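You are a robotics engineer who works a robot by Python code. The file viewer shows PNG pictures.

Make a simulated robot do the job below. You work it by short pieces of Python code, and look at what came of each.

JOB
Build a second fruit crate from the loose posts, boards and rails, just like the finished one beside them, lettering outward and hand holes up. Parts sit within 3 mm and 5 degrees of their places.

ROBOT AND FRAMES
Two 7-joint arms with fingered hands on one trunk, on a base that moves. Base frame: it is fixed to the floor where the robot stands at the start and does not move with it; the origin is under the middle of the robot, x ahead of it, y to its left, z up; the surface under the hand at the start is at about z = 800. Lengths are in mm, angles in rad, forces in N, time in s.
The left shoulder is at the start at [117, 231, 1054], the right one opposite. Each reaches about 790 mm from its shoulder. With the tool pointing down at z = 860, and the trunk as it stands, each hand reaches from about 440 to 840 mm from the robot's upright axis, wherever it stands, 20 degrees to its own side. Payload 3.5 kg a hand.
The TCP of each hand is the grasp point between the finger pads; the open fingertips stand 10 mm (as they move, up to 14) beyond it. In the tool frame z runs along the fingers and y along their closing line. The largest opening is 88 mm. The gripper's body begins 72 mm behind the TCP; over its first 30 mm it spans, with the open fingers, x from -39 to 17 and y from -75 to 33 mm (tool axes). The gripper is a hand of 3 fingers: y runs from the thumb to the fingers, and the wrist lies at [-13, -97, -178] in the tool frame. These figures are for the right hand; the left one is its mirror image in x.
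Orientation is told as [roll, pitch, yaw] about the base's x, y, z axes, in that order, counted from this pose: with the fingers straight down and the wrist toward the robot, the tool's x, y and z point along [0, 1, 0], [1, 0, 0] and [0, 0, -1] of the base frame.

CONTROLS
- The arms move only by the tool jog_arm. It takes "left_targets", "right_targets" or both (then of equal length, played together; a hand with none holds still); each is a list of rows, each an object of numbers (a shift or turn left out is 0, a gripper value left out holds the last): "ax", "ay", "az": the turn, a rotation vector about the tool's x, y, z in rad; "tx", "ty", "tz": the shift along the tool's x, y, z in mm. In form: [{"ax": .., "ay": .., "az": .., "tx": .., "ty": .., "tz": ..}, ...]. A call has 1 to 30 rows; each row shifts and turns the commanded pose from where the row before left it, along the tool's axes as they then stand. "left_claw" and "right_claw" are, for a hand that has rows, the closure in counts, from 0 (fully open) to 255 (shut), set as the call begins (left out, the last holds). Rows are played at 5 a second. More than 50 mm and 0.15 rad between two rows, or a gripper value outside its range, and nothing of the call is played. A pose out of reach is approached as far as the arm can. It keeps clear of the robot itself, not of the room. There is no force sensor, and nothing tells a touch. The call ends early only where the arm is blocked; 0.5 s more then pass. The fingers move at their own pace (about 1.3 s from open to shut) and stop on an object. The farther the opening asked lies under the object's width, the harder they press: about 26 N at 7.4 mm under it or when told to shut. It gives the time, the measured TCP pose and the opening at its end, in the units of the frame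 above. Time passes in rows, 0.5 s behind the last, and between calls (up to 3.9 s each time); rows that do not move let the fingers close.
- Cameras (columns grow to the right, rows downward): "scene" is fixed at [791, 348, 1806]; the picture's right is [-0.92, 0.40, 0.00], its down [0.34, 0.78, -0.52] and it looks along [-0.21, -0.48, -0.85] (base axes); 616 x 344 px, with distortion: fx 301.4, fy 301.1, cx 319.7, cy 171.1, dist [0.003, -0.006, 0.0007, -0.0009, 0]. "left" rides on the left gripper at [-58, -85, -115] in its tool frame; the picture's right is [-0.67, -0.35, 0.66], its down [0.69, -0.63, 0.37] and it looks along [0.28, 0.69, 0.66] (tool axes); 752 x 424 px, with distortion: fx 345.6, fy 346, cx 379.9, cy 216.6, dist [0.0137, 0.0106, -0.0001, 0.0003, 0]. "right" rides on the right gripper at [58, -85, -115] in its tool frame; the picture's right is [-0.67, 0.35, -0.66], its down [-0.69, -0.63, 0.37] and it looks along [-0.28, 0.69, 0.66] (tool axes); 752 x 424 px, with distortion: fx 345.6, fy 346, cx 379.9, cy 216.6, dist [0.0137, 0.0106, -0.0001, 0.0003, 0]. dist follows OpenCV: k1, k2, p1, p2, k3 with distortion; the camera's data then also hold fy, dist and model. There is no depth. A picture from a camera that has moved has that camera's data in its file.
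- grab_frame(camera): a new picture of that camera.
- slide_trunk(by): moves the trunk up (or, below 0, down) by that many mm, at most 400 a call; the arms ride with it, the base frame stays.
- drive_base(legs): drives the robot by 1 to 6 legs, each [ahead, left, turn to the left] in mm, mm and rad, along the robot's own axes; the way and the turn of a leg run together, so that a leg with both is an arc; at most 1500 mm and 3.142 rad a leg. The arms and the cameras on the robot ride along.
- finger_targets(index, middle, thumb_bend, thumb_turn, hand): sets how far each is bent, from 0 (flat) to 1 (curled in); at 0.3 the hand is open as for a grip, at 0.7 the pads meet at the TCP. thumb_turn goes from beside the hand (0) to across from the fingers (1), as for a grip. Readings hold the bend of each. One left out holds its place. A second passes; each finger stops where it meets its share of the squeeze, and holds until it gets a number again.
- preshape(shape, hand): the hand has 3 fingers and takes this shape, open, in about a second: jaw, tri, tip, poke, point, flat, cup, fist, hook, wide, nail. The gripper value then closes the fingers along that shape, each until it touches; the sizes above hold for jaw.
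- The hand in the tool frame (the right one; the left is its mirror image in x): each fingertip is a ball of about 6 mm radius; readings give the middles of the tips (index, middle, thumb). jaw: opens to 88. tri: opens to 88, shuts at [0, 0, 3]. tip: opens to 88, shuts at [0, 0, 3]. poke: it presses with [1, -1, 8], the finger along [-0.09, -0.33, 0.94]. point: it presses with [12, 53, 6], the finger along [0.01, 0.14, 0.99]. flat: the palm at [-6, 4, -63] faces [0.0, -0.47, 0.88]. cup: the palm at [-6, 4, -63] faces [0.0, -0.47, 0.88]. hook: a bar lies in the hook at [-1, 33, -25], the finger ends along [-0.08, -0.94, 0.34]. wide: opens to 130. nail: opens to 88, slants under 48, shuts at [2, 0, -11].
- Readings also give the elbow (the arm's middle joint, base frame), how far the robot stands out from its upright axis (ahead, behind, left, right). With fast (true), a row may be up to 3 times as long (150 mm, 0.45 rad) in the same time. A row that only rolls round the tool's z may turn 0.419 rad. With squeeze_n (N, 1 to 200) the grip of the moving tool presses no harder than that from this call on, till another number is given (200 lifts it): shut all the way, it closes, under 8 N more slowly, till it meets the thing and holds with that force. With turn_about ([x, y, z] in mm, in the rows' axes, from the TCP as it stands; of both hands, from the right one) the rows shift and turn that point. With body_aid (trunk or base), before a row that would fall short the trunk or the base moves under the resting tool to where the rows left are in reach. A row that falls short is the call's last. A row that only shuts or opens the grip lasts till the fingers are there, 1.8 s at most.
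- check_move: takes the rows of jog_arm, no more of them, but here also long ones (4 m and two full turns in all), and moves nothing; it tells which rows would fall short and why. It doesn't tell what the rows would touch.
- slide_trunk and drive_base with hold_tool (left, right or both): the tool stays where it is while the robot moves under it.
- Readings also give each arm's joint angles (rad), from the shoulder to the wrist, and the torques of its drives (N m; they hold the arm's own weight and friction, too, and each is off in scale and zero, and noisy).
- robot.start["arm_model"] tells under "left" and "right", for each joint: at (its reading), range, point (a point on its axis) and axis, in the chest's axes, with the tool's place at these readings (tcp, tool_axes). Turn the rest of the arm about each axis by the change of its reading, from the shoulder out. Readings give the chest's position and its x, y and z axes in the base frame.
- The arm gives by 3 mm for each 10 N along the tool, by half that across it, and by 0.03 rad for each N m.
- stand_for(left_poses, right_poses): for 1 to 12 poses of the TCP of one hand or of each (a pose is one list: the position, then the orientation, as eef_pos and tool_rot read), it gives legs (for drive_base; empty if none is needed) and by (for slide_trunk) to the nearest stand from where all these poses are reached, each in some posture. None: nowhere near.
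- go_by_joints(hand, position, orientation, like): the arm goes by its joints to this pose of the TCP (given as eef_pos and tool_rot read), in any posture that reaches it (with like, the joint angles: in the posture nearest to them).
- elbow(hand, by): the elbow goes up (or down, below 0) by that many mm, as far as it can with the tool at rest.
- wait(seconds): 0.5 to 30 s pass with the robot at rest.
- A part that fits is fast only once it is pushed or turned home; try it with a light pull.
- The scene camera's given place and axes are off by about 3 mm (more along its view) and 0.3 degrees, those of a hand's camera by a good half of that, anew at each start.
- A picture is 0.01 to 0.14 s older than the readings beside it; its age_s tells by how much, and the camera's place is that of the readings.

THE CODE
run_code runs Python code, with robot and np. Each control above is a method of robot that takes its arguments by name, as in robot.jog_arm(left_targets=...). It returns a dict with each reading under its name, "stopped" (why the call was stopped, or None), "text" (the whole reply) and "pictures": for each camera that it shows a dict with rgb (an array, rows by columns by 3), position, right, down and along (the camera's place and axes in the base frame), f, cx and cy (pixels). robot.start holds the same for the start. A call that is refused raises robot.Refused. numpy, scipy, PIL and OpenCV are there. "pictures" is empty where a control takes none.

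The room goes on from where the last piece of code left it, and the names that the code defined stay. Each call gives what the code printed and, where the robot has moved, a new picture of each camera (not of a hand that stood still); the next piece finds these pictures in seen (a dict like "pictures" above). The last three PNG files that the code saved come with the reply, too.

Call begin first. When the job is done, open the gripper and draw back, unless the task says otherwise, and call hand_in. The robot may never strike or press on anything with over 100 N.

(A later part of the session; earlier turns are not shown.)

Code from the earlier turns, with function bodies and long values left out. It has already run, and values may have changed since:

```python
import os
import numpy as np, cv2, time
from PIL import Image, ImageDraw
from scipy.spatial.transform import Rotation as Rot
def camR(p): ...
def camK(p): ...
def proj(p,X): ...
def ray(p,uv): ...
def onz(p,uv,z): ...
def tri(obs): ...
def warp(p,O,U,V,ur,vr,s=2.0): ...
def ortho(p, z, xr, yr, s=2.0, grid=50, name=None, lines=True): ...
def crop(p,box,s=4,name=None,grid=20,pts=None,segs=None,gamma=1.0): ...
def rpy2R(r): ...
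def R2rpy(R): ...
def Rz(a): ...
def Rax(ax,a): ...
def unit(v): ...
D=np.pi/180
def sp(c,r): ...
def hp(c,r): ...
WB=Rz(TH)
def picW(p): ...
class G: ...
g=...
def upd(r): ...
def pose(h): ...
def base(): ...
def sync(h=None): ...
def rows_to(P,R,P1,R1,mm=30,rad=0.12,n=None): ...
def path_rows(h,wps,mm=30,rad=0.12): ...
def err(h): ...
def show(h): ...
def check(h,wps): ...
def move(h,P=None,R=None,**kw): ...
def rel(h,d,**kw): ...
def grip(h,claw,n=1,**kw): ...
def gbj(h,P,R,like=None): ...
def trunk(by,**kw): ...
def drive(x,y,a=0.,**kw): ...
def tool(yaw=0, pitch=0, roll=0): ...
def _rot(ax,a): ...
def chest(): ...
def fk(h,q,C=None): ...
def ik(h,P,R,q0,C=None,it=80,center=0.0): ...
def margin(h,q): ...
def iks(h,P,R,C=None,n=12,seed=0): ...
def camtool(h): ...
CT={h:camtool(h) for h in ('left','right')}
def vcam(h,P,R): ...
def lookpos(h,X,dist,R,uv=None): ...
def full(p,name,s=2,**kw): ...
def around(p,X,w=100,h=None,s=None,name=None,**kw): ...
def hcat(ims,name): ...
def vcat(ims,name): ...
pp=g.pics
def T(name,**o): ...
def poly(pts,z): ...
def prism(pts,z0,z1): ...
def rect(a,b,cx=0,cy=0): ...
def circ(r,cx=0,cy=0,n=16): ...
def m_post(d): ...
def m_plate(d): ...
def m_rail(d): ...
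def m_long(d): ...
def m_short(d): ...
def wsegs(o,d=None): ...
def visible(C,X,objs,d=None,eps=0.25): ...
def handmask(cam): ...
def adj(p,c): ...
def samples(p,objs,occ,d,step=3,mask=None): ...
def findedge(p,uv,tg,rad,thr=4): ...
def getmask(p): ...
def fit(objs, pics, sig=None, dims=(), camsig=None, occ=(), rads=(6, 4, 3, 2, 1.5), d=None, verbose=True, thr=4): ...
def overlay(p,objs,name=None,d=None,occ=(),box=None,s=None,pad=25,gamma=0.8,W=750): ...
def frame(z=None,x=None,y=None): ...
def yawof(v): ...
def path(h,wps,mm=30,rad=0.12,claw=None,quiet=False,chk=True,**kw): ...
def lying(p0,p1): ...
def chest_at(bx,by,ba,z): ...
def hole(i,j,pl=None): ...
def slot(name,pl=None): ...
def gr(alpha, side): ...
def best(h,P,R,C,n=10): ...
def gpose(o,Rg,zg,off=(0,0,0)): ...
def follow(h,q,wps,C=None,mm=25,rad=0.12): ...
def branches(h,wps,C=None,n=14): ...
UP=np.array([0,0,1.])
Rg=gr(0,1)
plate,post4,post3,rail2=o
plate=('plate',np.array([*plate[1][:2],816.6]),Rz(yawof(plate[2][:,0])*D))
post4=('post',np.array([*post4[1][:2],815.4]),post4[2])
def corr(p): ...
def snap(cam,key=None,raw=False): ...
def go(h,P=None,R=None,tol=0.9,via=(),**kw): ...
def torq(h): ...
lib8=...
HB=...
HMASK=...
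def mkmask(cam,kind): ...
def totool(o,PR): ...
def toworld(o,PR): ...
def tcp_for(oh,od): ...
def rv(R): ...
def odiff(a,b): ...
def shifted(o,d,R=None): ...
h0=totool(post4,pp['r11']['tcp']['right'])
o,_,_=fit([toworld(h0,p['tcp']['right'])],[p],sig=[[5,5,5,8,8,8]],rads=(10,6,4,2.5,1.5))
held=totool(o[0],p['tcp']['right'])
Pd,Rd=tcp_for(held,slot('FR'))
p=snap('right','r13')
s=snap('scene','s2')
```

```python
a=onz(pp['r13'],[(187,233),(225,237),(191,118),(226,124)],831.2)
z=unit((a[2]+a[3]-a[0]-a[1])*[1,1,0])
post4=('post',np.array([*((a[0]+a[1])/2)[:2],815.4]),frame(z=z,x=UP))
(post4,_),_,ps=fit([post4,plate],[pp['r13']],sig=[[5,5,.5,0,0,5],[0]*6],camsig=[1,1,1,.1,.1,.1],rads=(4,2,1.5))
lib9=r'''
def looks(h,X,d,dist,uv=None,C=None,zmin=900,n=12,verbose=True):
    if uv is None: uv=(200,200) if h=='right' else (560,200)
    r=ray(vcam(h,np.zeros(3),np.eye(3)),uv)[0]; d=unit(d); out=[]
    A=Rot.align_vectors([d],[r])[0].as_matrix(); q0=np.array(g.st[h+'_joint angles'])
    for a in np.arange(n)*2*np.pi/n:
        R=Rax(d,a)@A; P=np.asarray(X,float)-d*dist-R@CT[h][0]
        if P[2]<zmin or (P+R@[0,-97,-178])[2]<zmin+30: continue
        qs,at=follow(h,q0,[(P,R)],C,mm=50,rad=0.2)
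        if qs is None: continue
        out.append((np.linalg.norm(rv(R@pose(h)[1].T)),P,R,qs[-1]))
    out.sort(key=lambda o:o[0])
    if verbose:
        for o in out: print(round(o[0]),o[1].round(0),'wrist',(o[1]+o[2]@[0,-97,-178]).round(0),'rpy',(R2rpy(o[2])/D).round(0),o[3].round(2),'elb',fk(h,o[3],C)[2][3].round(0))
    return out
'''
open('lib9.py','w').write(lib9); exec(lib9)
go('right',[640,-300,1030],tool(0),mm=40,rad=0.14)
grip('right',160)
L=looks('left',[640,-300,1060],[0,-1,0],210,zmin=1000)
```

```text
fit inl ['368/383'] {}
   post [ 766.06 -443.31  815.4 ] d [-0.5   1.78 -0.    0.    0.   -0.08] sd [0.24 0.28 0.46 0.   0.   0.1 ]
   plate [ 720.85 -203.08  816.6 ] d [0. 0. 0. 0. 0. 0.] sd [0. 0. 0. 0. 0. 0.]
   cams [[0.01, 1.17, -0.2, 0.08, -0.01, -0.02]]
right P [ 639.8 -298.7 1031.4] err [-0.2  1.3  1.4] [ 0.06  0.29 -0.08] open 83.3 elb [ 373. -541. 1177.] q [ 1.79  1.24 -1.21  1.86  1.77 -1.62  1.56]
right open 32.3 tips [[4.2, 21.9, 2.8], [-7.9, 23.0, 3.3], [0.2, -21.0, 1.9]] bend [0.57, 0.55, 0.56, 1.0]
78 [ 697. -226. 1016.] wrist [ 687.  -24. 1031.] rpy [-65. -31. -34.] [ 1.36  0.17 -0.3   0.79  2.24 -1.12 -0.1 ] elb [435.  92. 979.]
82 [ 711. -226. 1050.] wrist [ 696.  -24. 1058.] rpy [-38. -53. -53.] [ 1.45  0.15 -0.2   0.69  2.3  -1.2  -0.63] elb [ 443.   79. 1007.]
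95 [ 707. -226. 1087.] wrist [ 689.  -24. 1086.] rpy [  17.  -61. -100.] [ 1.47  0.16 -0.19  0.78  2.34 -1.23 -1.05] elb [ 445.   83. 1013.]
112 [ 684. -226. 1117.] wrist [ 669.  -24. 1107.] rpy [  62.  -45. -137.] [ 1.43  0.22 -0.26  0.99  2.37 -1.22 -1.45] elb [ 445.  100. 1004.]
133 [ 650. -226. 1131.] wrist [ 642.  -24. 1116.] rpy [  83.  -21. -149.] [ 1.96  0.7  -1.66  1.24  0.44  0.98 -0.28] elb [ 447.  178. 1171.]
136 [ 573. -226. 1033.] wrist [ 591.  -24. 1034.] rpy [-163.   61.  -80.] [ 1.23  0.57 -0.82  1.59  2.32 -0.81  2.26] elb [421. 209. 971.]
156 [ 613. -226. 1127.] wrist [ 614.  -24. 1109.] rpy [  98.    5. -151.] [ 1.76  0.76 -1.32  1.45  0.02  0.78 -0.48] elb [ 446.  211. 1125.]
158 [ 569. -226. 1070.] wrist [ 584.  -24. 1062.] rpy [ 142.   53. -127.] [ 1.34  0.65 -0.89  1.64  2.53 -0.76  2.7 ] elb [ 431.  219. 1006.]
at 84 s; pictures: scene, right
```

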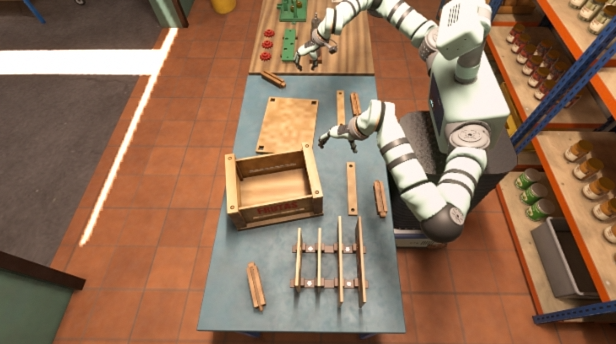

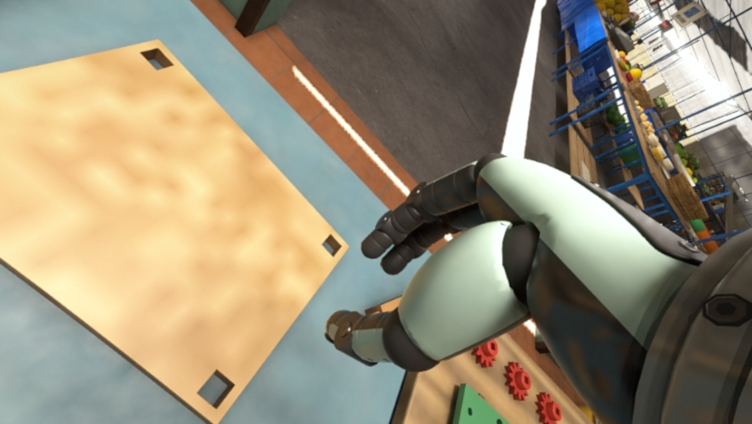

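```python
go('right',[600,-300,1110],tool(0),mm=40)
L=looks('left',[600,-300,1140],[0,-1,0],240,zmin=1060,verbose=False)
print(L[0][1])
go('left',L[0][1],L[0][2],mm=40,rad=0.14)
p=snap('left','l8')
P,R=pose('right')
im=Image.fromarray(warp(p,P+R@[0,-110,-150],R[:,1],R[:,2],(0,190),(0,180),5)); d=ImageDraw.Draw(im,'RGBA')
f=lambda y,z:((y+110)*5,(z+150)*5)
for y in range(-100,81,20): d.line([f(y,-150),f(y,30)],fill=(0,255,255,60)); d.text(f(y,-150),str(y),fill=(255,255,0))
for z in range(-140,31,20): d.line([f(-110,z),f(80,z)],fill=(0,255,255,60)); d.text(f(-110,z),str(z),fill=(255,255,0))
d.rectangle([f(-16,-13.5),f(16,18.5)],outline=(255,0,0))
for t in g.st['right_fingertips']: d.ellipse([f(t[1]-6,t[2]-6),f(t[1]+6,t[2]+6)],outline=(0,255,0))
im.save('a.png')
```

```text
right P [ 602.4 -299.7 1109.5] err [ 2.4  0.3 -0.5] [-0.46 -0.4  -0.02] open 33.5 elb [ 349. -545. 1212.] q [ 1.98  1.31 -1.18  1.9   2.   -1.79  1.62]
[ 657.009 -196.098 1095.982]
left P [ 656.8 -195.  1095.9] err [-0.2  1.1 -0.1] [ 0.03 -0.14 -0.22] open 87.7 elb [438. 162. 988.] q [ 1.32  0.41 -0.44  1.25  2.2  -0.96  0.25]
at 90 s; pictures: scene, right, left, a.png
```

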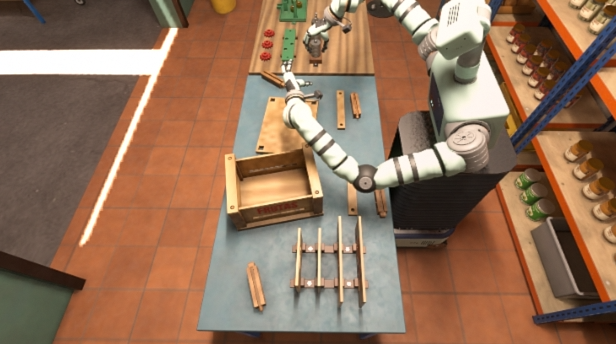

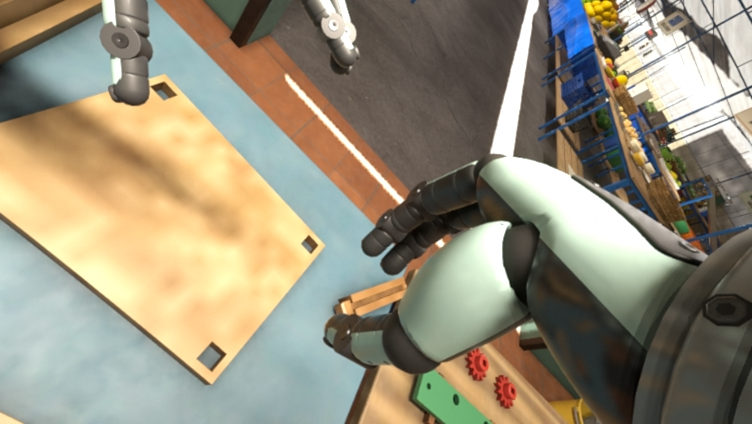

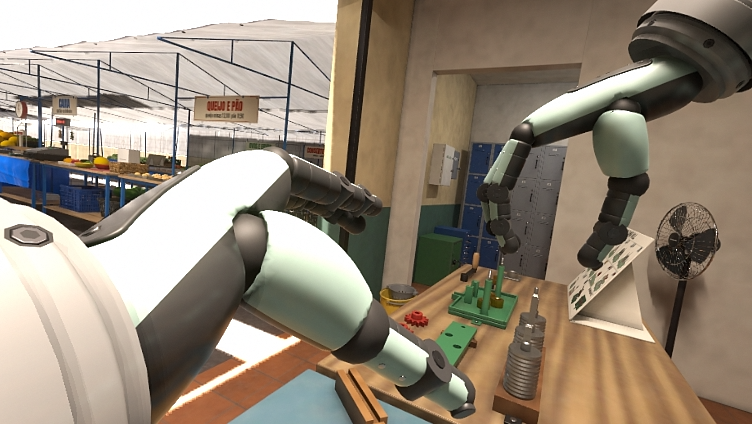

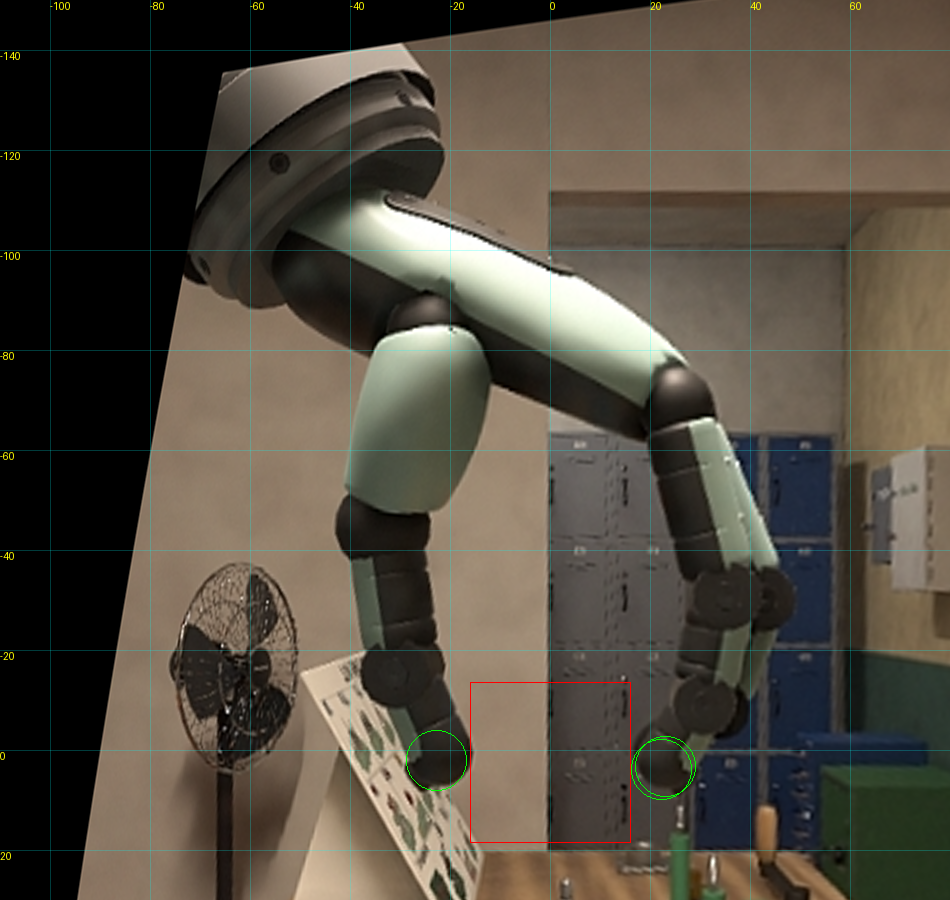

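```python
fs=sorted(os.listdir('pics')); print(fs[-30:])
import json
for f in fs:
    if f.endswith('right.json'):
        j=json.load(open('pics/'+f)); print(f,np.round(WB@np.array(j['position']),0),end='; ')
p=pp['r11']; p['mask']=mkmask('right','post')
o,_,_=fit([toworld(h0,p['tcp']['right'])],[p],sig=[[5,5,5,8,8,8]],rads=(6,4,2.5,1.5))
hh=totool(o[0],p['tcp']['right']); print(h0[1],hh[1],rv(hh[2]@Rg),held[1],rv(held[2]@Rg))
hcat([crop(pp[k],(240,170,520,424),s=2.5,gamma=0.55) for k in ('r11','r12')],'a.png')
```

```text
['110_left.json', '110_left.png', '110_right.json', '110_right.png', '110_scene.json', '110_scene.png', '112_right.json', '112_right.png', '113_scene.json', '113_scene.png', '114_left.json', '114_left.png', '114_right.json', '114_right.png', '114_scene.json', '114_scene.png', '120_left.json', '120_left.png', '120_right.json', '120_right.png', '120_scene.json', '120_scene.png', '129_left.json', '129_left.png', '130_left.json', '130_left.png', '130_right.json', '130_right.png', '130_scene.json', '130_scene.png']
000_right.json [ 445. -150. 1183.]; 001_right.json [ 445. -150. 1183.]; 005_right.json [ 343. -320. 1330.]; 006_right.json [ 343. -320. 1330.]; 010_right.json [ 361. -315. 1099.]; 011_right.json [ 361. -315. 1099.]; 014_right.json [ 313. -317. 1019.]; 017_right.json [ 333. -373. 1011.]; 018_right.json [ 333. -373. 1011.]; 020_right.json [ 333. -372. 1092.]; 021_right.json [ 333. -372. 1092.]; 028_right.json [ 365. -341. 1175.]; 031_right.json [ 365. -341. 1175.]; 039_right.json [ 365. -342. 1175.]; 040_right.json [ 365. -342. 1175.]; 047_right.json [ 453. -375. 1177.]; 048_right.json [ 453. -375. 1177.]; 060_right.json [ 760. -328. 1058.]; 061_right.json [ 760. -328. 1058.]; 066_right.json [ 651. -197. 1100.]; 070_right.json [ 568. -246. 1101.];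 074_right.json [ 623. -374. 1094.]; 078_right.json [ 660. -429. 1090.]; 080_right.json [ 660. -429. 1090.]; 086_right.json [ 759. -322. 1004.]; 087_right.json [ 759. -322. 1004.]; 096_right.json [ 756. -321.  932.]; 098_right.json [ 755. -321.  933.]; 101_right.json [ 756. -320.  973.]; 102_right.json [ 756. -320.  973.]; 110_right.json [ 726. -304. 1135.]; 112_right.json [ 726. -304. 1134.]; 114_right.json [ 726. -304. 1134.]; 120_right.json [ 555. -242. 1146.]; 130_right.json [ 514. -240. 1223.]; fit inl ['418/460'] {}
   post [ 644.1  -434.24  815.01] d [ 0.    1.91 -0.39  0.31 -0.05  0.28] sd [0.08 0.11 0.12 0.15 0.13 0.09]
[-78.152   0.785   2.12 ] [-77.692  -1.07    2.513] [0.175 0.063 0.011] [-78.289  -1.066   4.671] [ 0.848  1.467 -0.189]
at 90 s; pictures: a.png
```

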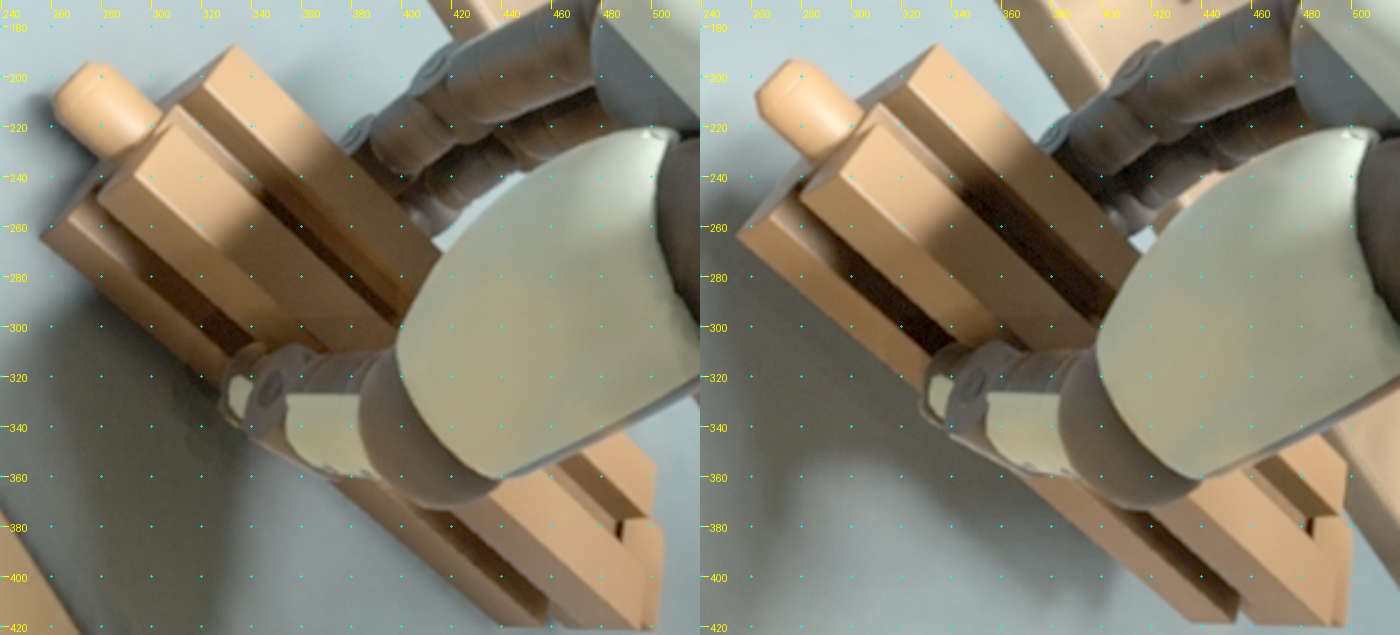

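```python
go('left',[470,120,1100],tool(-15),mm=40,rad=0.14)
grip('right',85)
go('right',[520,-340,1060],tool(0),mm=40)
drive(-70,-110,0)
post3=('post',np.array([*post3[1][:2],815.5]),post3[2])
Rg=gr(0,1); Pp,Rp=gpose(post3,Rg,62,(0,0,-2.0)); print(Pp)
go('right',Pp+80*UP,Rp,mm=30)
HMASK['half']=HB+[(365,397),(345,396),(318,380),(304,366),(305,354),(320,342),(380,324),(394,312),(400,290),(414,264),(400,260),(388,246),(370,232),(372,216),(395,198),(428,172)]
p=snap('right','t0'); p['mask']=mkmask('right','half')
(post3,),_,_=fit([post3],[p],sig=[[5,5,.5,0,0,2]],rads=(6,4,2,1.5))
overlay(p,[post3],'a.png')
```

```text
left P [ 468.3  120.8 1099.1] err [-1.7  0.8 -0.9] [-0.11  0.03 -0.2 ] open 87.7 elb [ 246.  396. 1191.] q [ 1.64  1.71 -0.72  2.32  2.24 -1.68  1.37]
right open 56.7 tips [[5.6, 34.7, 2.6], [-9.4, 34.9, 2.7], [0.0, -36.3, 2.1]] bend [0.44, 0.44, 0.45, 0.99]
right P [ 521.5 -341.3 1059.6] err [ 1.5 -1.3 -0.4] [ 0.17 -0.17  0.49] open 56.8 elb [ 279. -602. 1200.] q [ 1.86  1.61 -1.14  2.29  1.97 -1.66  1.66]
base [ -73.169 -108.757    0.004]
[ 432.594 -309.073  817.5  ]
right P [ 434.6 -308.   898.8] err [2.  1.1 1.3] [0.45 0.15 0.06] open 56.9 elb [ 208. -586. 1123.] q [ 1.48  1.36 -1.27  2.24  1.36 -1.41  1.72]
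fit inl ['438/455'] {}
   post [ 437.04 -368.98  815.67] d [-0.16  1.92  0.17  0.    0.   -0.  ] sd [0.12 0.1  0.25 0.   0.   0.05]
at 102 s; pictures: scene, right, left, a.png
```

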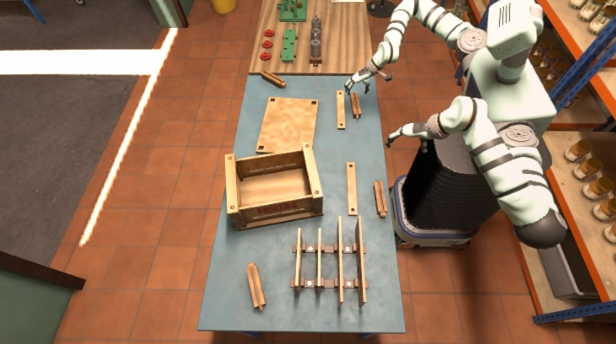

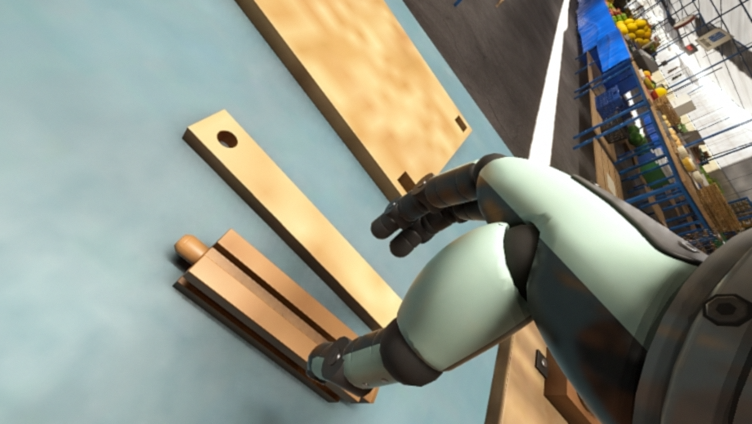

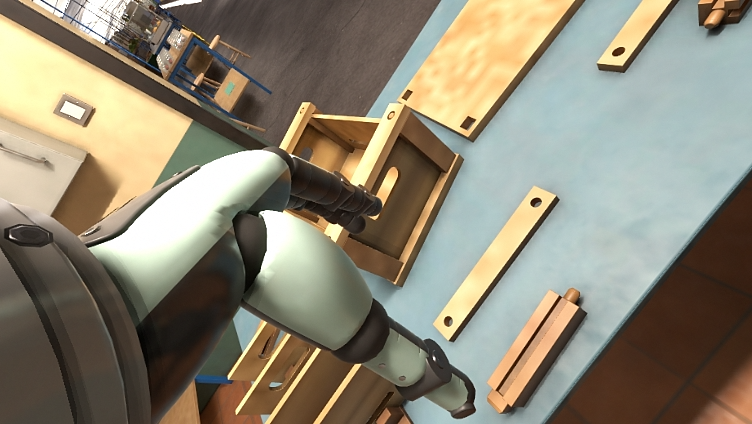

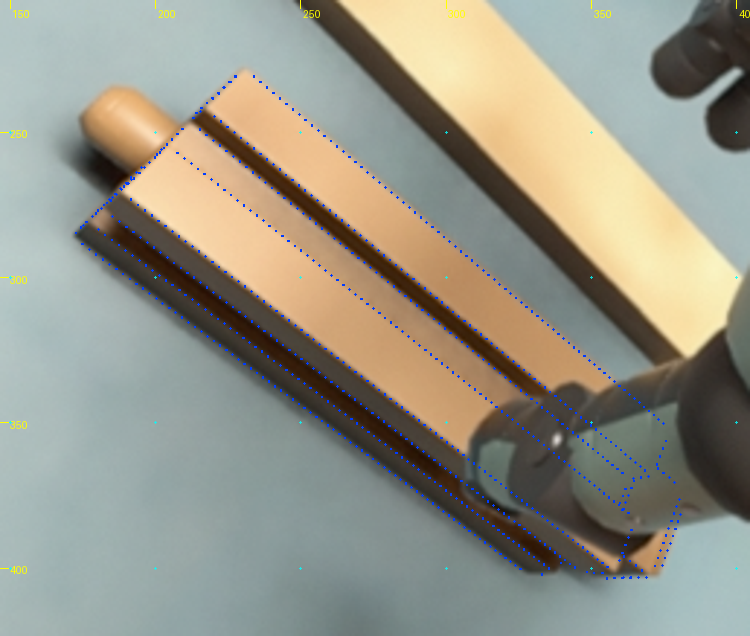

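```python
sync('right'); P0_=pose('right')[0].copy()
def track(tag):
    p=snap('right'); p['mask']=mkmask('right','half')
    o,_,ps=fit([post3,rail2,plate],[p],sig=[[0]*6]*3,camsig=[3,3,3,.3,.3,.3],rads=(4,2),verbose=False)
    c=g.x[-12:-6]; P=pose('right')[0]; cp=ps[0]['position']; 
    true=cp+Rot.from_rotvec(c[3:]*D).as_matrix()@(P-p['position'])
    print(tag,'cmd',(g.cmd['right'][0]-P0_).round(1),'read',(P-P0_).round(1),'vis',(true-P0_).round(1),'rot',err('right')[1].round(2),c[3:].round(2),'t',g.st['t'],'elb',np.round(g.st['right_elbow']))
track('0')
for d in ([0,0,0],[2,0,0],[2,0,0],[-2,0,0],[-2,0,0],[0,2,0],[0,-2,0],[0,0,-2],[0,0,-10]):
    rel('right',d,quiet=True,chk=False); track(str(d))
upd(robot.wait(seconds=2)); track('wait')
```

```text
0 cmd [0. 0. 0.] read [0. 0. 0.] vis [-0.   0.1 -0. ] rot [0. 0. 0.] [-0.24 -0.02 -0.18] t 102.1 elb [ -49. -620. 1123.]
[0, 0, 0] cmd [0. 0. 0.] read [-0.1 -0.1  0. ] vis [ 0.  -0.  -0.1] rot [0. 0. 0.] [-0.2  -0.03 -0.19] t 102.3 elb [ -49. -620. 1123.]
[2, 0, 0] cmd [2. 0. 0.] read [-0.3 -1.1 -1.4] vis [-1.2 -0.1 -0.4] rot [-0.12  0.05  0.06] [-0.14 -0.02 -0.25] t 102.8 elb [ -49. -621. 1120.]
[2, 0, 0] cmd [4. 0. 0.] read [ 1.   0.2 -0.9] vis [0.5 1.9 0.7] rot [-0.11 -0.07  0.  ] [-0.08 -0.1  -0.17] t 103.5 elb [ -47. -619. 1122.]
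[-2, 0, 0] cmd [2. 0. 0.] read [ 0.1 -1.2 -0.7] vis [-0.7  0.1 -0.4] rot [-0.17 -0.01  0.  ] [ 0.09  0.01 -0.07] t 103.9 elb [ -46. -618. 1122.]
[-2, 0, 0] cmd [0. 0. 0.] read [-3.8 -0.4 -0.4] vis [-3.1  0.7 -0.6] rot [-0.18  0.1   0.  ] [-0.12 -0.03 -0.14] t 104.6 elb [ -46. -618. 1122.]
[0, 2, 0] cmd [0. 2. 0.] read [-4.9  2.4  1.1] vis [-5.5  3.7  0.9] rot [-0.18  0.1   0.  ] [-0.06 -0.04 -0.16] t 105.2 elb [ -45. -616. 1123.]
[0, -2, 0] cmd [0. 0. 0.] read [-3.8  0.9  1. ] vis [-4.   2.7  0.7] rot [-0.04 -0.18  0.  ] [ 0.03 -0.07 -0.2 ] t 105.8 elb [ -46. -618. 1118.]
[0, 0, -2] cmd [ 0.  0. -2.] read [-2.7  1.3 -1.4] vis [-2.7  3.1 -1.4] rot [-0.18  0.04  0.  ] [-0.12 -0.04 -0.25] t 106.4 elb [ -47. -618. 1120.]
[0, 0, -10] cmd [  0.   0. -12.] read [ -3.8   0.9 -11.9] vis [ -3.7   1.7 -11.7] rot [-0.06 -0.   -0.06] [-0.22 -0.05 -0.15] t 106.9 elb [ -46. -618. 1115.]
wait cmd [  0.   0. -12.] read [ -3.8   1.1 -12.4] vis [ -3.6   2.  -12.3] rot [-0.22 -0.13  0.  ] [-0.22 -0.06 -0.14] t 108.9 elb [ -43. -617. 1112.]
at 109 s; pictures: scene, right
```

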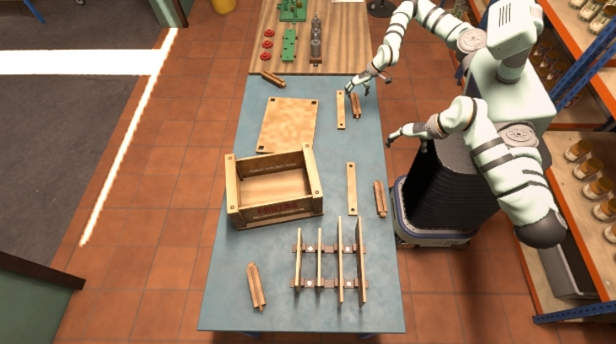

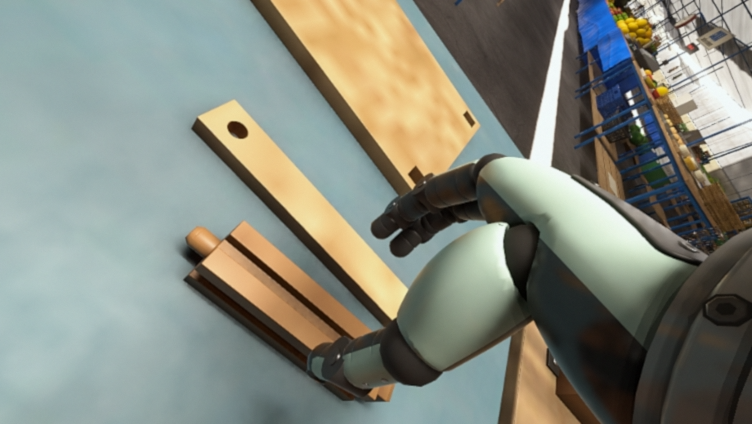

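```python
Pp,Rp=gpose(post3,Rg,60,(0,0,-2.0))
go('right',Pp+25*UP,Rp,mm=20)
go('right',Pp,Rp,mm=8)
grip('right',255,squeeze_n=8)
hh=totool(post3,pose('right'))
def inhand(h,hh,tag='',kind='post',rads=(5,3,1.5),key=None,sig=(4,4,4,6,6,6),ref=None):
    p=snap(h,key); p['mask']=mkmask(h,kind); g.last=p
    o,_,_=fit([toworld(hh,p['tcp'][h])],[p],sig=[sig],rads=rads,verbose=False); hh=totool(o[0],p['tcp'][h])
    print(tag,'t',g.st['t'],'open',g.st[h+'_opening'],'held',hh[1].round(1),rv(hh[2]@(Rg if ref is None else ref)).round(2),'inl',g.inl[0][0],g.inl[0][1],'tips',g.st[h+'_fingertips']); return hh
hh=inhand('right',hh,'gripped')
rel('right',[0,0,5],mm=3)
hh=inhand('right',hh,'lifted')
for i in range(6):
    upd(robot.wait(seconds=3)); hh=inhand('right',hh)
overlay(g.last,[toworld(hh,g.last['tcp']['right'])],'a.png')
```

```text
right P [ 434.1 -309.1  841.8] err [ 1.6  0.1 -0.9] [-0.22 -0.07 -0.39] open 56.9 elb [ 218. -579. 1093.] q [ 1.39  1.3  -1.33  2.21  1.16 -1.36  1.77]
right P [ 432.9 -308.8  817. ] err [ 0.4  0.3 -0.7] [-0.17 -0.01  0.07] open 56.9 elb [ 216. -578. 1076.] q [ 1.33  1.27 -1.35  2.18  1.08 -1.32  1.77]
right open 26.4 tips [[4.2, 18.9, 3.7], [-8.9, 19.0, 2.8], [-0.2, -20.4, 1.9]] bend [0.58, 0.58, 0.57, 1.0]
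gripped t 115.3 open 26.4 held [-61.2  -0.7   2.7] [-0.42  0.32 -0.09] inl 478 509 tips [[4.2, 18.9, 3.7], [-8.9, 19.0, 2.8], [-0.2, -20.4, 1.9]]
right P [ 432.7 -310.3  820.2] err [ 0.2 -1.2 -2.5] [-0.17 -0.01  0.18] open 25.6 elb [ 217. -582. 1079.] q [ 1.34  1.28 -1.34  2.19  1.09 -1.33  1.77]
lifted t 116.0 open 25.6 held [-61.7  -2.9   2.7] [-1.19  1.12  0.94] inl 482 521 tips [[5.1, 18.3, 2.4], [-9.2, 18.6, 2.4], [-0.3, -20.4, 3.0]]
 t 119.0 open 24.4 held [-61.8  -1.9   1.8] [-0.68  0.05  0.04] inl 487 521 tips [[4.8, 18.4, 4.8], [-8.3, 19.2, 3.5], [-0.2, -19.8, 3.6]]
 t 122.0 open 24.4 held [-61.9  -1.9   1.8] [-0.68  0.05  0.04] inl 486 521 tips [[4.8, 18.4, 4.8], [-8.3, 19.2, 3.5], [-0.2, -19.8, 3.6]]
 t 125.0 open 24.4 held [-61.8  -2.    1.8] [-0.68  0.05  0.15] inl 486 521 tips [[4.8, 18.4, 4.8], [-8.3, 19.2, 3.5], [-0.2, -19.8, 3.6]]
 t 128.0 open 24.4 held [-61.9  -2.    1.9] [-0.68  0.05  0.15] inl 489 521 tips [[4.8, 18.4, 4.8], [-8.3, 19.2, 3.5], [-0.2, -19.8, 3.6]]
 t 131.0 open 25.6 held [-61.4  -2.8   2.1] [-0.35  0.53  0.76] inl 490 525 tips [[4.8, 18.4, 4.8], [-9.1, 18.1, 3.9], [0.4, -19.9, 2.0]]
 t 134.0 open 25.9 held [-61.9  -1.8   1.6] [-1.    0.11 -0.65] inl 475 513 tips [[5.0, 17.9, 2.5], [-9.4, 18.5, 3.3], [0.2, -21.4, 2.1]]
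at 134 s; pictures: scene, right, a.png
```

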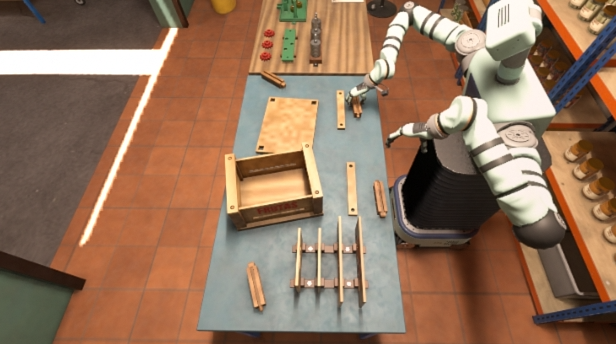

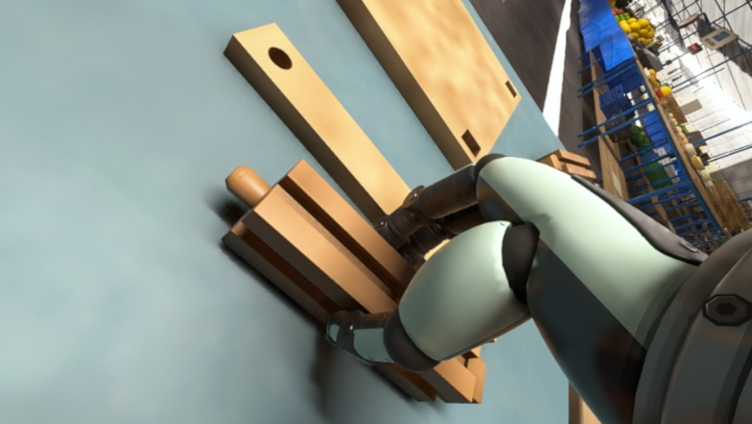

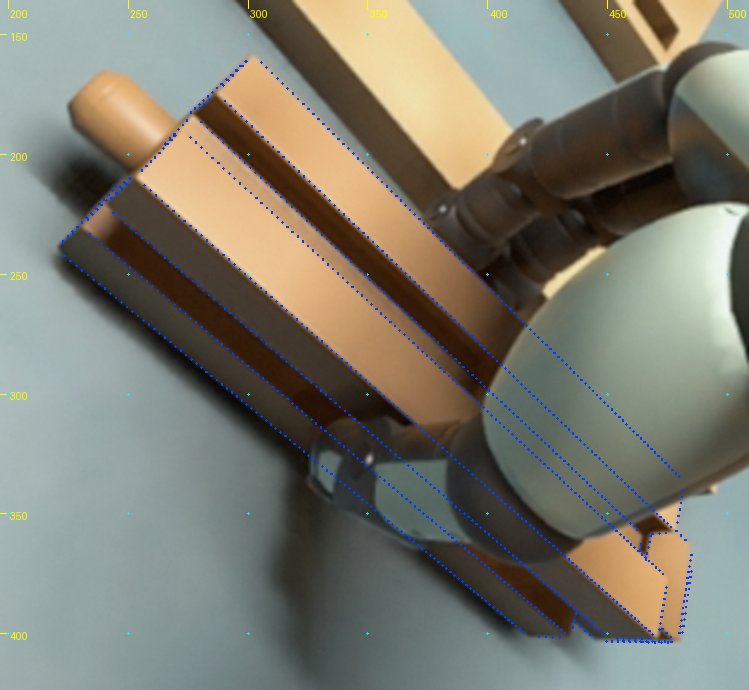

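```python
rel('right',[0,0,9],mm=5)
hh=inhand('right',hh,'lifted')
for d in ([0,40,0],[0,-40,0],[-20,0,0],[20,0,0],[0,0,15],[0,0,-15]):
    rel('right',d,mm=25,quiet=True); hh=inhand('right',hh,str(d))
for i in range(3):
    upd(robot.wait(seconds=3)); hh=inhand('right',hh)
show('right')
```

```text
right P [ 433.4 -308.3  831.5] err [ 0.8  0.8 -0.2] [-0.17 -0.01  0.07] open 25.9 elb [ 217. -579. 1085.] q [ 1.36  1.29 -1.33  2.2   1.13 -1.34  1.76]
lifted t 134.9 open 25.9 held [-63.6  -1.    2.2] [-0.99  0.04 -0.68] inl 465 518 tips [[5.0, 17.9, 2.5], [-9.4, 18.5, 3.3], [0.2, -21.4, 2.1]]
[0, 40, 0] t 135.8 open 25.8 held [-61.5  -1.9   2.9] [-1.05  0.8   0.86] inl 489 530 tips [[4.5, 18.5, 3.0], [-9.4, 18.5, 3.3], [0.7, -20.7, 1.9]]
[0, -40, 0] t 136.6 open 25.8 held [-61.8  -2.6   1.3] [-1.07  0.82  1.05] inl 486 529 tips [[4.5, 18.5, 3.0], [-9.4, 18.5, 3.3], [0.7, -20.7, 1.9]]
[-20, 0, 0] t 137.2 open 25.5 held [-61.8  -5.1   2.4] [10.73  1.34  0.61] inl 205 587 tips [[4.5, 18.5, 3.0], [-9.4, 18.5, 3.3], [0.7, -20.7, 1.9]]
[20, 0, 0] t 137.9 open 25.5 held [-61.3  -5.6   2.4] [10.89  1.32  0.75] inl 201 588 tips [[4.5, 18.5, 3.0], [-9.4, 18.5, 3.3], [0.7, -20.7, 1.9]]
[0, 0, 15] t 138.6 open 25.5 held [-62.2  -2.4   2. ] [-1.05  0.85  0.52] inl 483 521 tips [[4.5, 18.5, 3.0], [-9.4, 18.5, 3.3], [0.0, -20.5, 3.3]]
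[0, 0, -15] t 139.4 open 25.5 held [-62.2  -3.3   2.9] [-0.82  0.88  0.34] inl 478 521 tips [[4.5, 18.5, 3.0], [-9.4, 18.5, 3.3], [0.0, -20.5, 3.3]]
 t 142.4 open 25.5 held [-62.2  -3.4   2.8] [-0.81  0.87  0.34] inl 479 522 tips [[4.5, 18.5, 3.0], [-9.4, 18.5, 3.3], [0.0, -20.5, 3.3]]
 t 145.4 open 25.5 held [-62.3  -3.4   2.8] [-0.81  0.87  0.35] inl 478 522 tips [[4.5, 18.5, 3.0], [-9.4, 18.5, 3.3], [0.0, -20.5, 3.3]]
 t 148.4 open 25.5 held [-62.3  -3.3   2.9] [-0.81  0.88  0.35] inl 478 522 tips [[4.5, 18.5, 3.0], [-9.4, 18.5, 3.3], [0.0, -20.5, 3.3]]
right P [ 433.7 -308.5  830.5] err [ 1.1  0.6 -1.2] [-0.17 -0.01  0.07] open 25.5 elb [ 217. -579. 1083.] q [ 1.36  1.28 -1.34  2.2   1.13 -1.34  1.77]
at 148 s; pictures: scene, right
```

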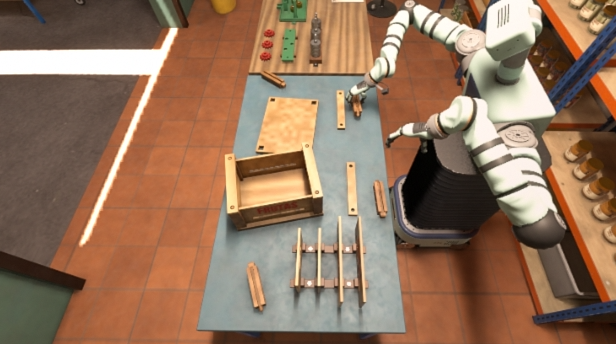

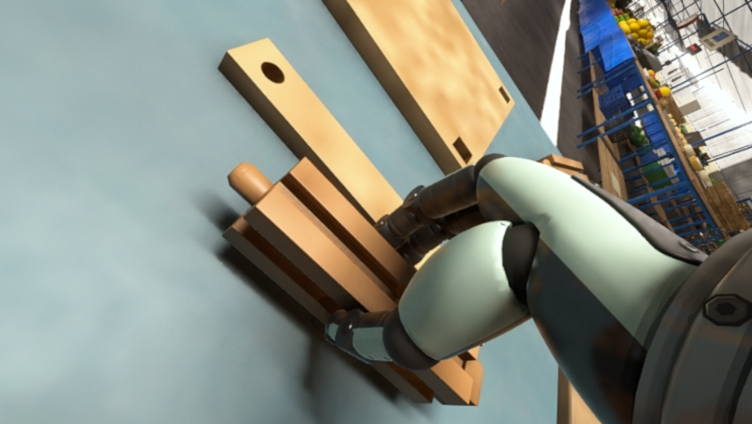

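```python
def avgCT(h,keys):
    cs=[];Ms=[]
    for k in keys:
        p=pp[k]; P,R=p['tcp'][h]; cs.append(R.T@(p['position']-P)); Ms.append(camR(p)@R)
    print(np.std(cs,0)); return np.mean(cs,0),Rot.from_matrix(np.array(Ms)).mean().as_matrix()
CT0={'right':avgCT('right',['r1','r2','r3','r4','r5','r6','r7','r8','rc0','rc1','rc2','rc3']),'left':avgCT('left',['l1','l2','l3','l4','l5','l7','l8'])}
print(CT0)
lib10=r'''
def setCT():
    for h in ('left','right'):
        c,M=CT0[h]; m=g.mount[h]; CT[h]=(c+m[:3]@M, M@Rot.from_rotvec(m[3:]@M*D).as_matrix().T)
def vt(p):
    c,M=CT[p['cam']]; R=camR(p).T@M; return p['position']-R@c,R
def bestfit(objs,pics,tries=((5,3,1.5),(10,6,3,1.5),(16,10,6,3,1.5)),need=0.8,**kw):
    best=None
    for rads in tries:
        r=fit(objs,pics,rads=rads,verbose=False,**kw); f=sum(a for a,b in g.inl)/max(1,sum(b for a,b in g.inl))
        if best is None or f>best[0]: best=(f,r,list(g.inl),g.x.copy(),g.sd.copy())
        if f>need: break
    g.frac,r,g.inl,g.x,g.sd=best; return r
def inhand(h,hh,tag='',kind='post',key=None,sig=(4,4,4,6,6,6),ref=None):
    p=snap(h,key); p['mask']=mkmask(h,kind); g.last=p
    o,_,_=bestfit([toworld(hh,vt(p))],[p],sig=[sig]); h2=totool(o[0],vt(p))
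    print(tag,'t',g.st['t'],'open',g.st[h+'_opening'],'held',h2[1].round(1),rv(h2[2]@(Rg if ref is None else ref)).round(2),'inl %.2f of %d'%(g.frac,g.inl[0][1]))
    if g.frac<0.6: print('POOR FIT'); return hh
    return h2
'''
open('lib10.py','w').write(lib10); exec(lib10); setCT(); print(CT['right'])
hh=inhand('right',hh)
go('right',Pp+[0,0,0.5],Rp,mm=5)
hh=inhand('right',hh); post3=toworld(hh,vt(g.last)); print(post3[1])
grip('right',85)
rel('right',[0,0,45],mm=15)
p=snap('right'); p['mask']=mkmask('right','half')
z=unit(post3[2][:,2]*[1,1,0]); post3=('post',np.array([*post3[1][:2],815.6]),frame(z=z,y=UP))
(post3,),_,_=bestfit([post3],[p],sig=[[5,5,.5,0,0,3]]); print(post3[1],g.frac)
Rg=gr(30,1); Pp,Rp=gpose(post3,Rg,60,(0,0,-2.3)); print(Pp)
go('right',Pp+35*UP,Rp)
go('right',Pp,Rp,mm=8)
p=snap('right'); p['mask']=mkmask('right','half')
o,_,_=bestfit([post3],[p],sig=[[5,5,2,0,0,3]]); hh=totool(o[0],vt(p)); print('tcp in post frame',-hh[2].T@hh[1],g.frac)
```

```text
[0.886 0.709 0.715]
[0.63  0.857 0.689]
{'right': (array([  57.128,  -85.63 , -114.955]), array([[-0.67 ,  0.348, -0.655],
       [-0.685, -0.629,  0.366],
       [-0.285,  0.695,  0.66 ]])), 'left': (array([ -58.88 ,  -85.156, -115.456]), array([[-0.67 , -0.348,  0.656],
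       [ 0.685, -0.629,  0.366],
       [ 0.285,  0.695,  0.66 ]]))}
(array([  59.971,  -83.868, -113.98 ]), array([[-0.669,  0.349, -0.656],
       [-0.685, -0.631,  0.364],
       [-0.287,  0.693,  0.662]]))
 t 148.4 open 25.5 held [-61.8  -2.6   3.5] [-0.93  0.97  0.42] inl 0.92 of 522
right P [ 431.6 -309.2  817.8] err [-1.  -0.1 -0.4] [-0.18  0.16 -0.16] open 25.5 elb [ 219. -580. 1076.] q [ 1.33  1.26 -1.34  2.19  1.09 -1.34  1.78]
 t 150.2 open 25.5 held [-61.8  -2.4   2.7] [-0.84  0.25  0.25] inl 0.92 of 524
[ 432.899 -369.799  814.118]
right open 59.3 tips [[5.5, 35.2, 3.6], [-8.9, 34.6, 4.0], [-0.2, -35.8, 3.3]] bend [0.43, 0.44, 0.43, 0.99]
right P [ 430.5 -309.   864.7] err [-2.1  0.1  1.5] [-0.18  0.16 -0.16] open 60.0 elb [ 217. -583. 1102.] q [ 1.42  1.32 -1.3   2.23  1.24 -1.39  1.76]
[ 434.865 -370.982  814.198] 0.9445628997867804
[ 430.471 -309.99   816.19 ]
right P [ 428.9 -311.3  852. ] err [-1.6 -1.3  0.8] [ 0.08  0.12 -0.07] open 60.0 elb [ 280. -509. 1100.] q [ 1.59  1.02 -1.53  2.16  1.41 -2.06  2.02]
right P [ 431.4 -310.6  816.7] err [ 1.  -0.6  0.5] [-0.47 -0.2  -0.3 ] open 60.0 elb [ 280. -506. 1077.] q [ 1.52  0.97 -1.57  2.11  1.31 -2.04  2.04]
tcp in post frame [-1.191  1.844 60.763] 0.9281767955801105
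at 158 s; pictures: scene, right
```

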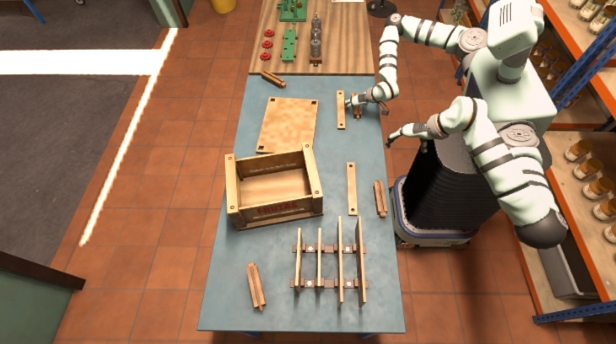

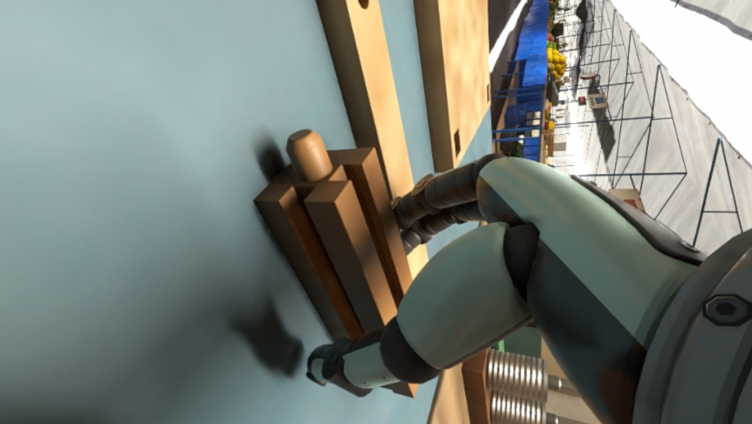

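```python
grip('right',255,squeeze_n=8)
hh=inhand('right',hh,'gripped')
rel('right',[0,0,12],mm=4)
hh=inhand('right',hh,'lifted')
for i in range(2):
    upd(robot.wait(seconds=4)); hh=inhand('right',hh)
for d in ([0,30,0],[0,-30,0]):
    rel('right',d,mm=25,quiet=True); hh=inhand('right',hh,str(d))
overlay(g.last,[toworld(hh,vt(g.last))],'a.png')
sync('right')
Pd,Rd=tcp_for(hh,slot('FR')); print(Pd)
wps=[(g.cmd['right'][0]+[40,0,60],None),(np.array([520,-320,950.]),Rd)]
print(check('right',wps)[:300]); qs,at=follow('right',g.st['right_joint angles'],wps); print(None if qs is None else (np.round(at,2),min(margin('right',x) for x in qs)))
for q in iks('right',Pd+20*UP,Rd,chest_at(60,-110,0,1080),n=30): 
    pts=fk('right',q,chest_at(60,-110,0,1080))[2]; print(q.round(2),round(margin('right',q),2),pts[3].round(0),pts[5].round(0))
```

```text
right open 24.1 tips [[5.2, 16.8, 4.0], [-9.1, 15.9, 4.2], [0.4, -23.8, 3.6]] bend [0.61, 0.61, 0.55, 1.0]
gripped t 159.5 open 24.1 held [-51.5  -4.5  32.6] [-0.18  0.4   0.16] inl 0.84 of 405
right P [ 430.3 -309.6  830.6] err [-0.2  0.4  2.4] [-0.3  -0.14 -0.3 ] open 24.7 elb [ 282. -504. 1083.] q [ 1.54  0.98 -1.55  2.13  1.35 -2.06  2.04]
lifted t 160.6 open 24.7 held [-49.8  -4.9  34.3] [-0.5   2.69  1.16] inl 0.90 of 405
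 t 164.6 open 24.7 held [-49.8  -4.9  34.3] [-0.5   2.7   1.16] inl 0.90 of 405
 t 168.6 open 24.7 held [-49.8  -4.9  34.3] [-0.49  2.71  1.15] inl 0.88 of 405
[0, 30, 0] t 169.5 open 24.7 held [-49.8  -5.   34.4] [-0.47  2.75  1.22] inl 0.86 of 407
[0, -30, 0] t 170.3 open 24.7 held [-49.7  -5.   34.4] [-0.46  2.8   1.22] inl 0.88 of 404
[ 799.581 -347.219  877.102]
every row is in reach
right fingertips at the last pose, as now bent (base frame): [[343.0, -522.0, 955.0], [336.0, -519.0, 941.0], [357.0, -486.0, 950.0]]
None
[ 1.12  0.36 -0.44  1.25  2.11  1.91 -1.35] 0.75 [ 412. -385.  914.] [ 650. -239.  981.]
[ 1.66  0.72 -1.59  1.27  1.13 -1.85 -2.59] 0.41 [ 455. -428. 1073.] [ 650. -239.  981.]
[ 1.06 -0.04  0.16  1.24 -0.51 -1.54  2.53] 0.36 [ 384. -287.  883.] [ 650. -239.  981.]
[ 2.01  0.59 -2.25  1.26 -2.58  1.49 -0.18] 0.28 [ 460. -372. 1151.] [ 650. -239.  981.]
[ 1.13 -0.24  0.5   1.25 -0.86 -1.3   2.33] 0.16 [ 376. -236.  896.] [ 650. -239.  981.]
[ 1.09  0.28 -0.31  1.25  0.05 -1.85  2.92] 0.09 [ 405. -366.  902.] [ 650. -239.  981.]
at 170 s; pictures: scene, right, a.png
```

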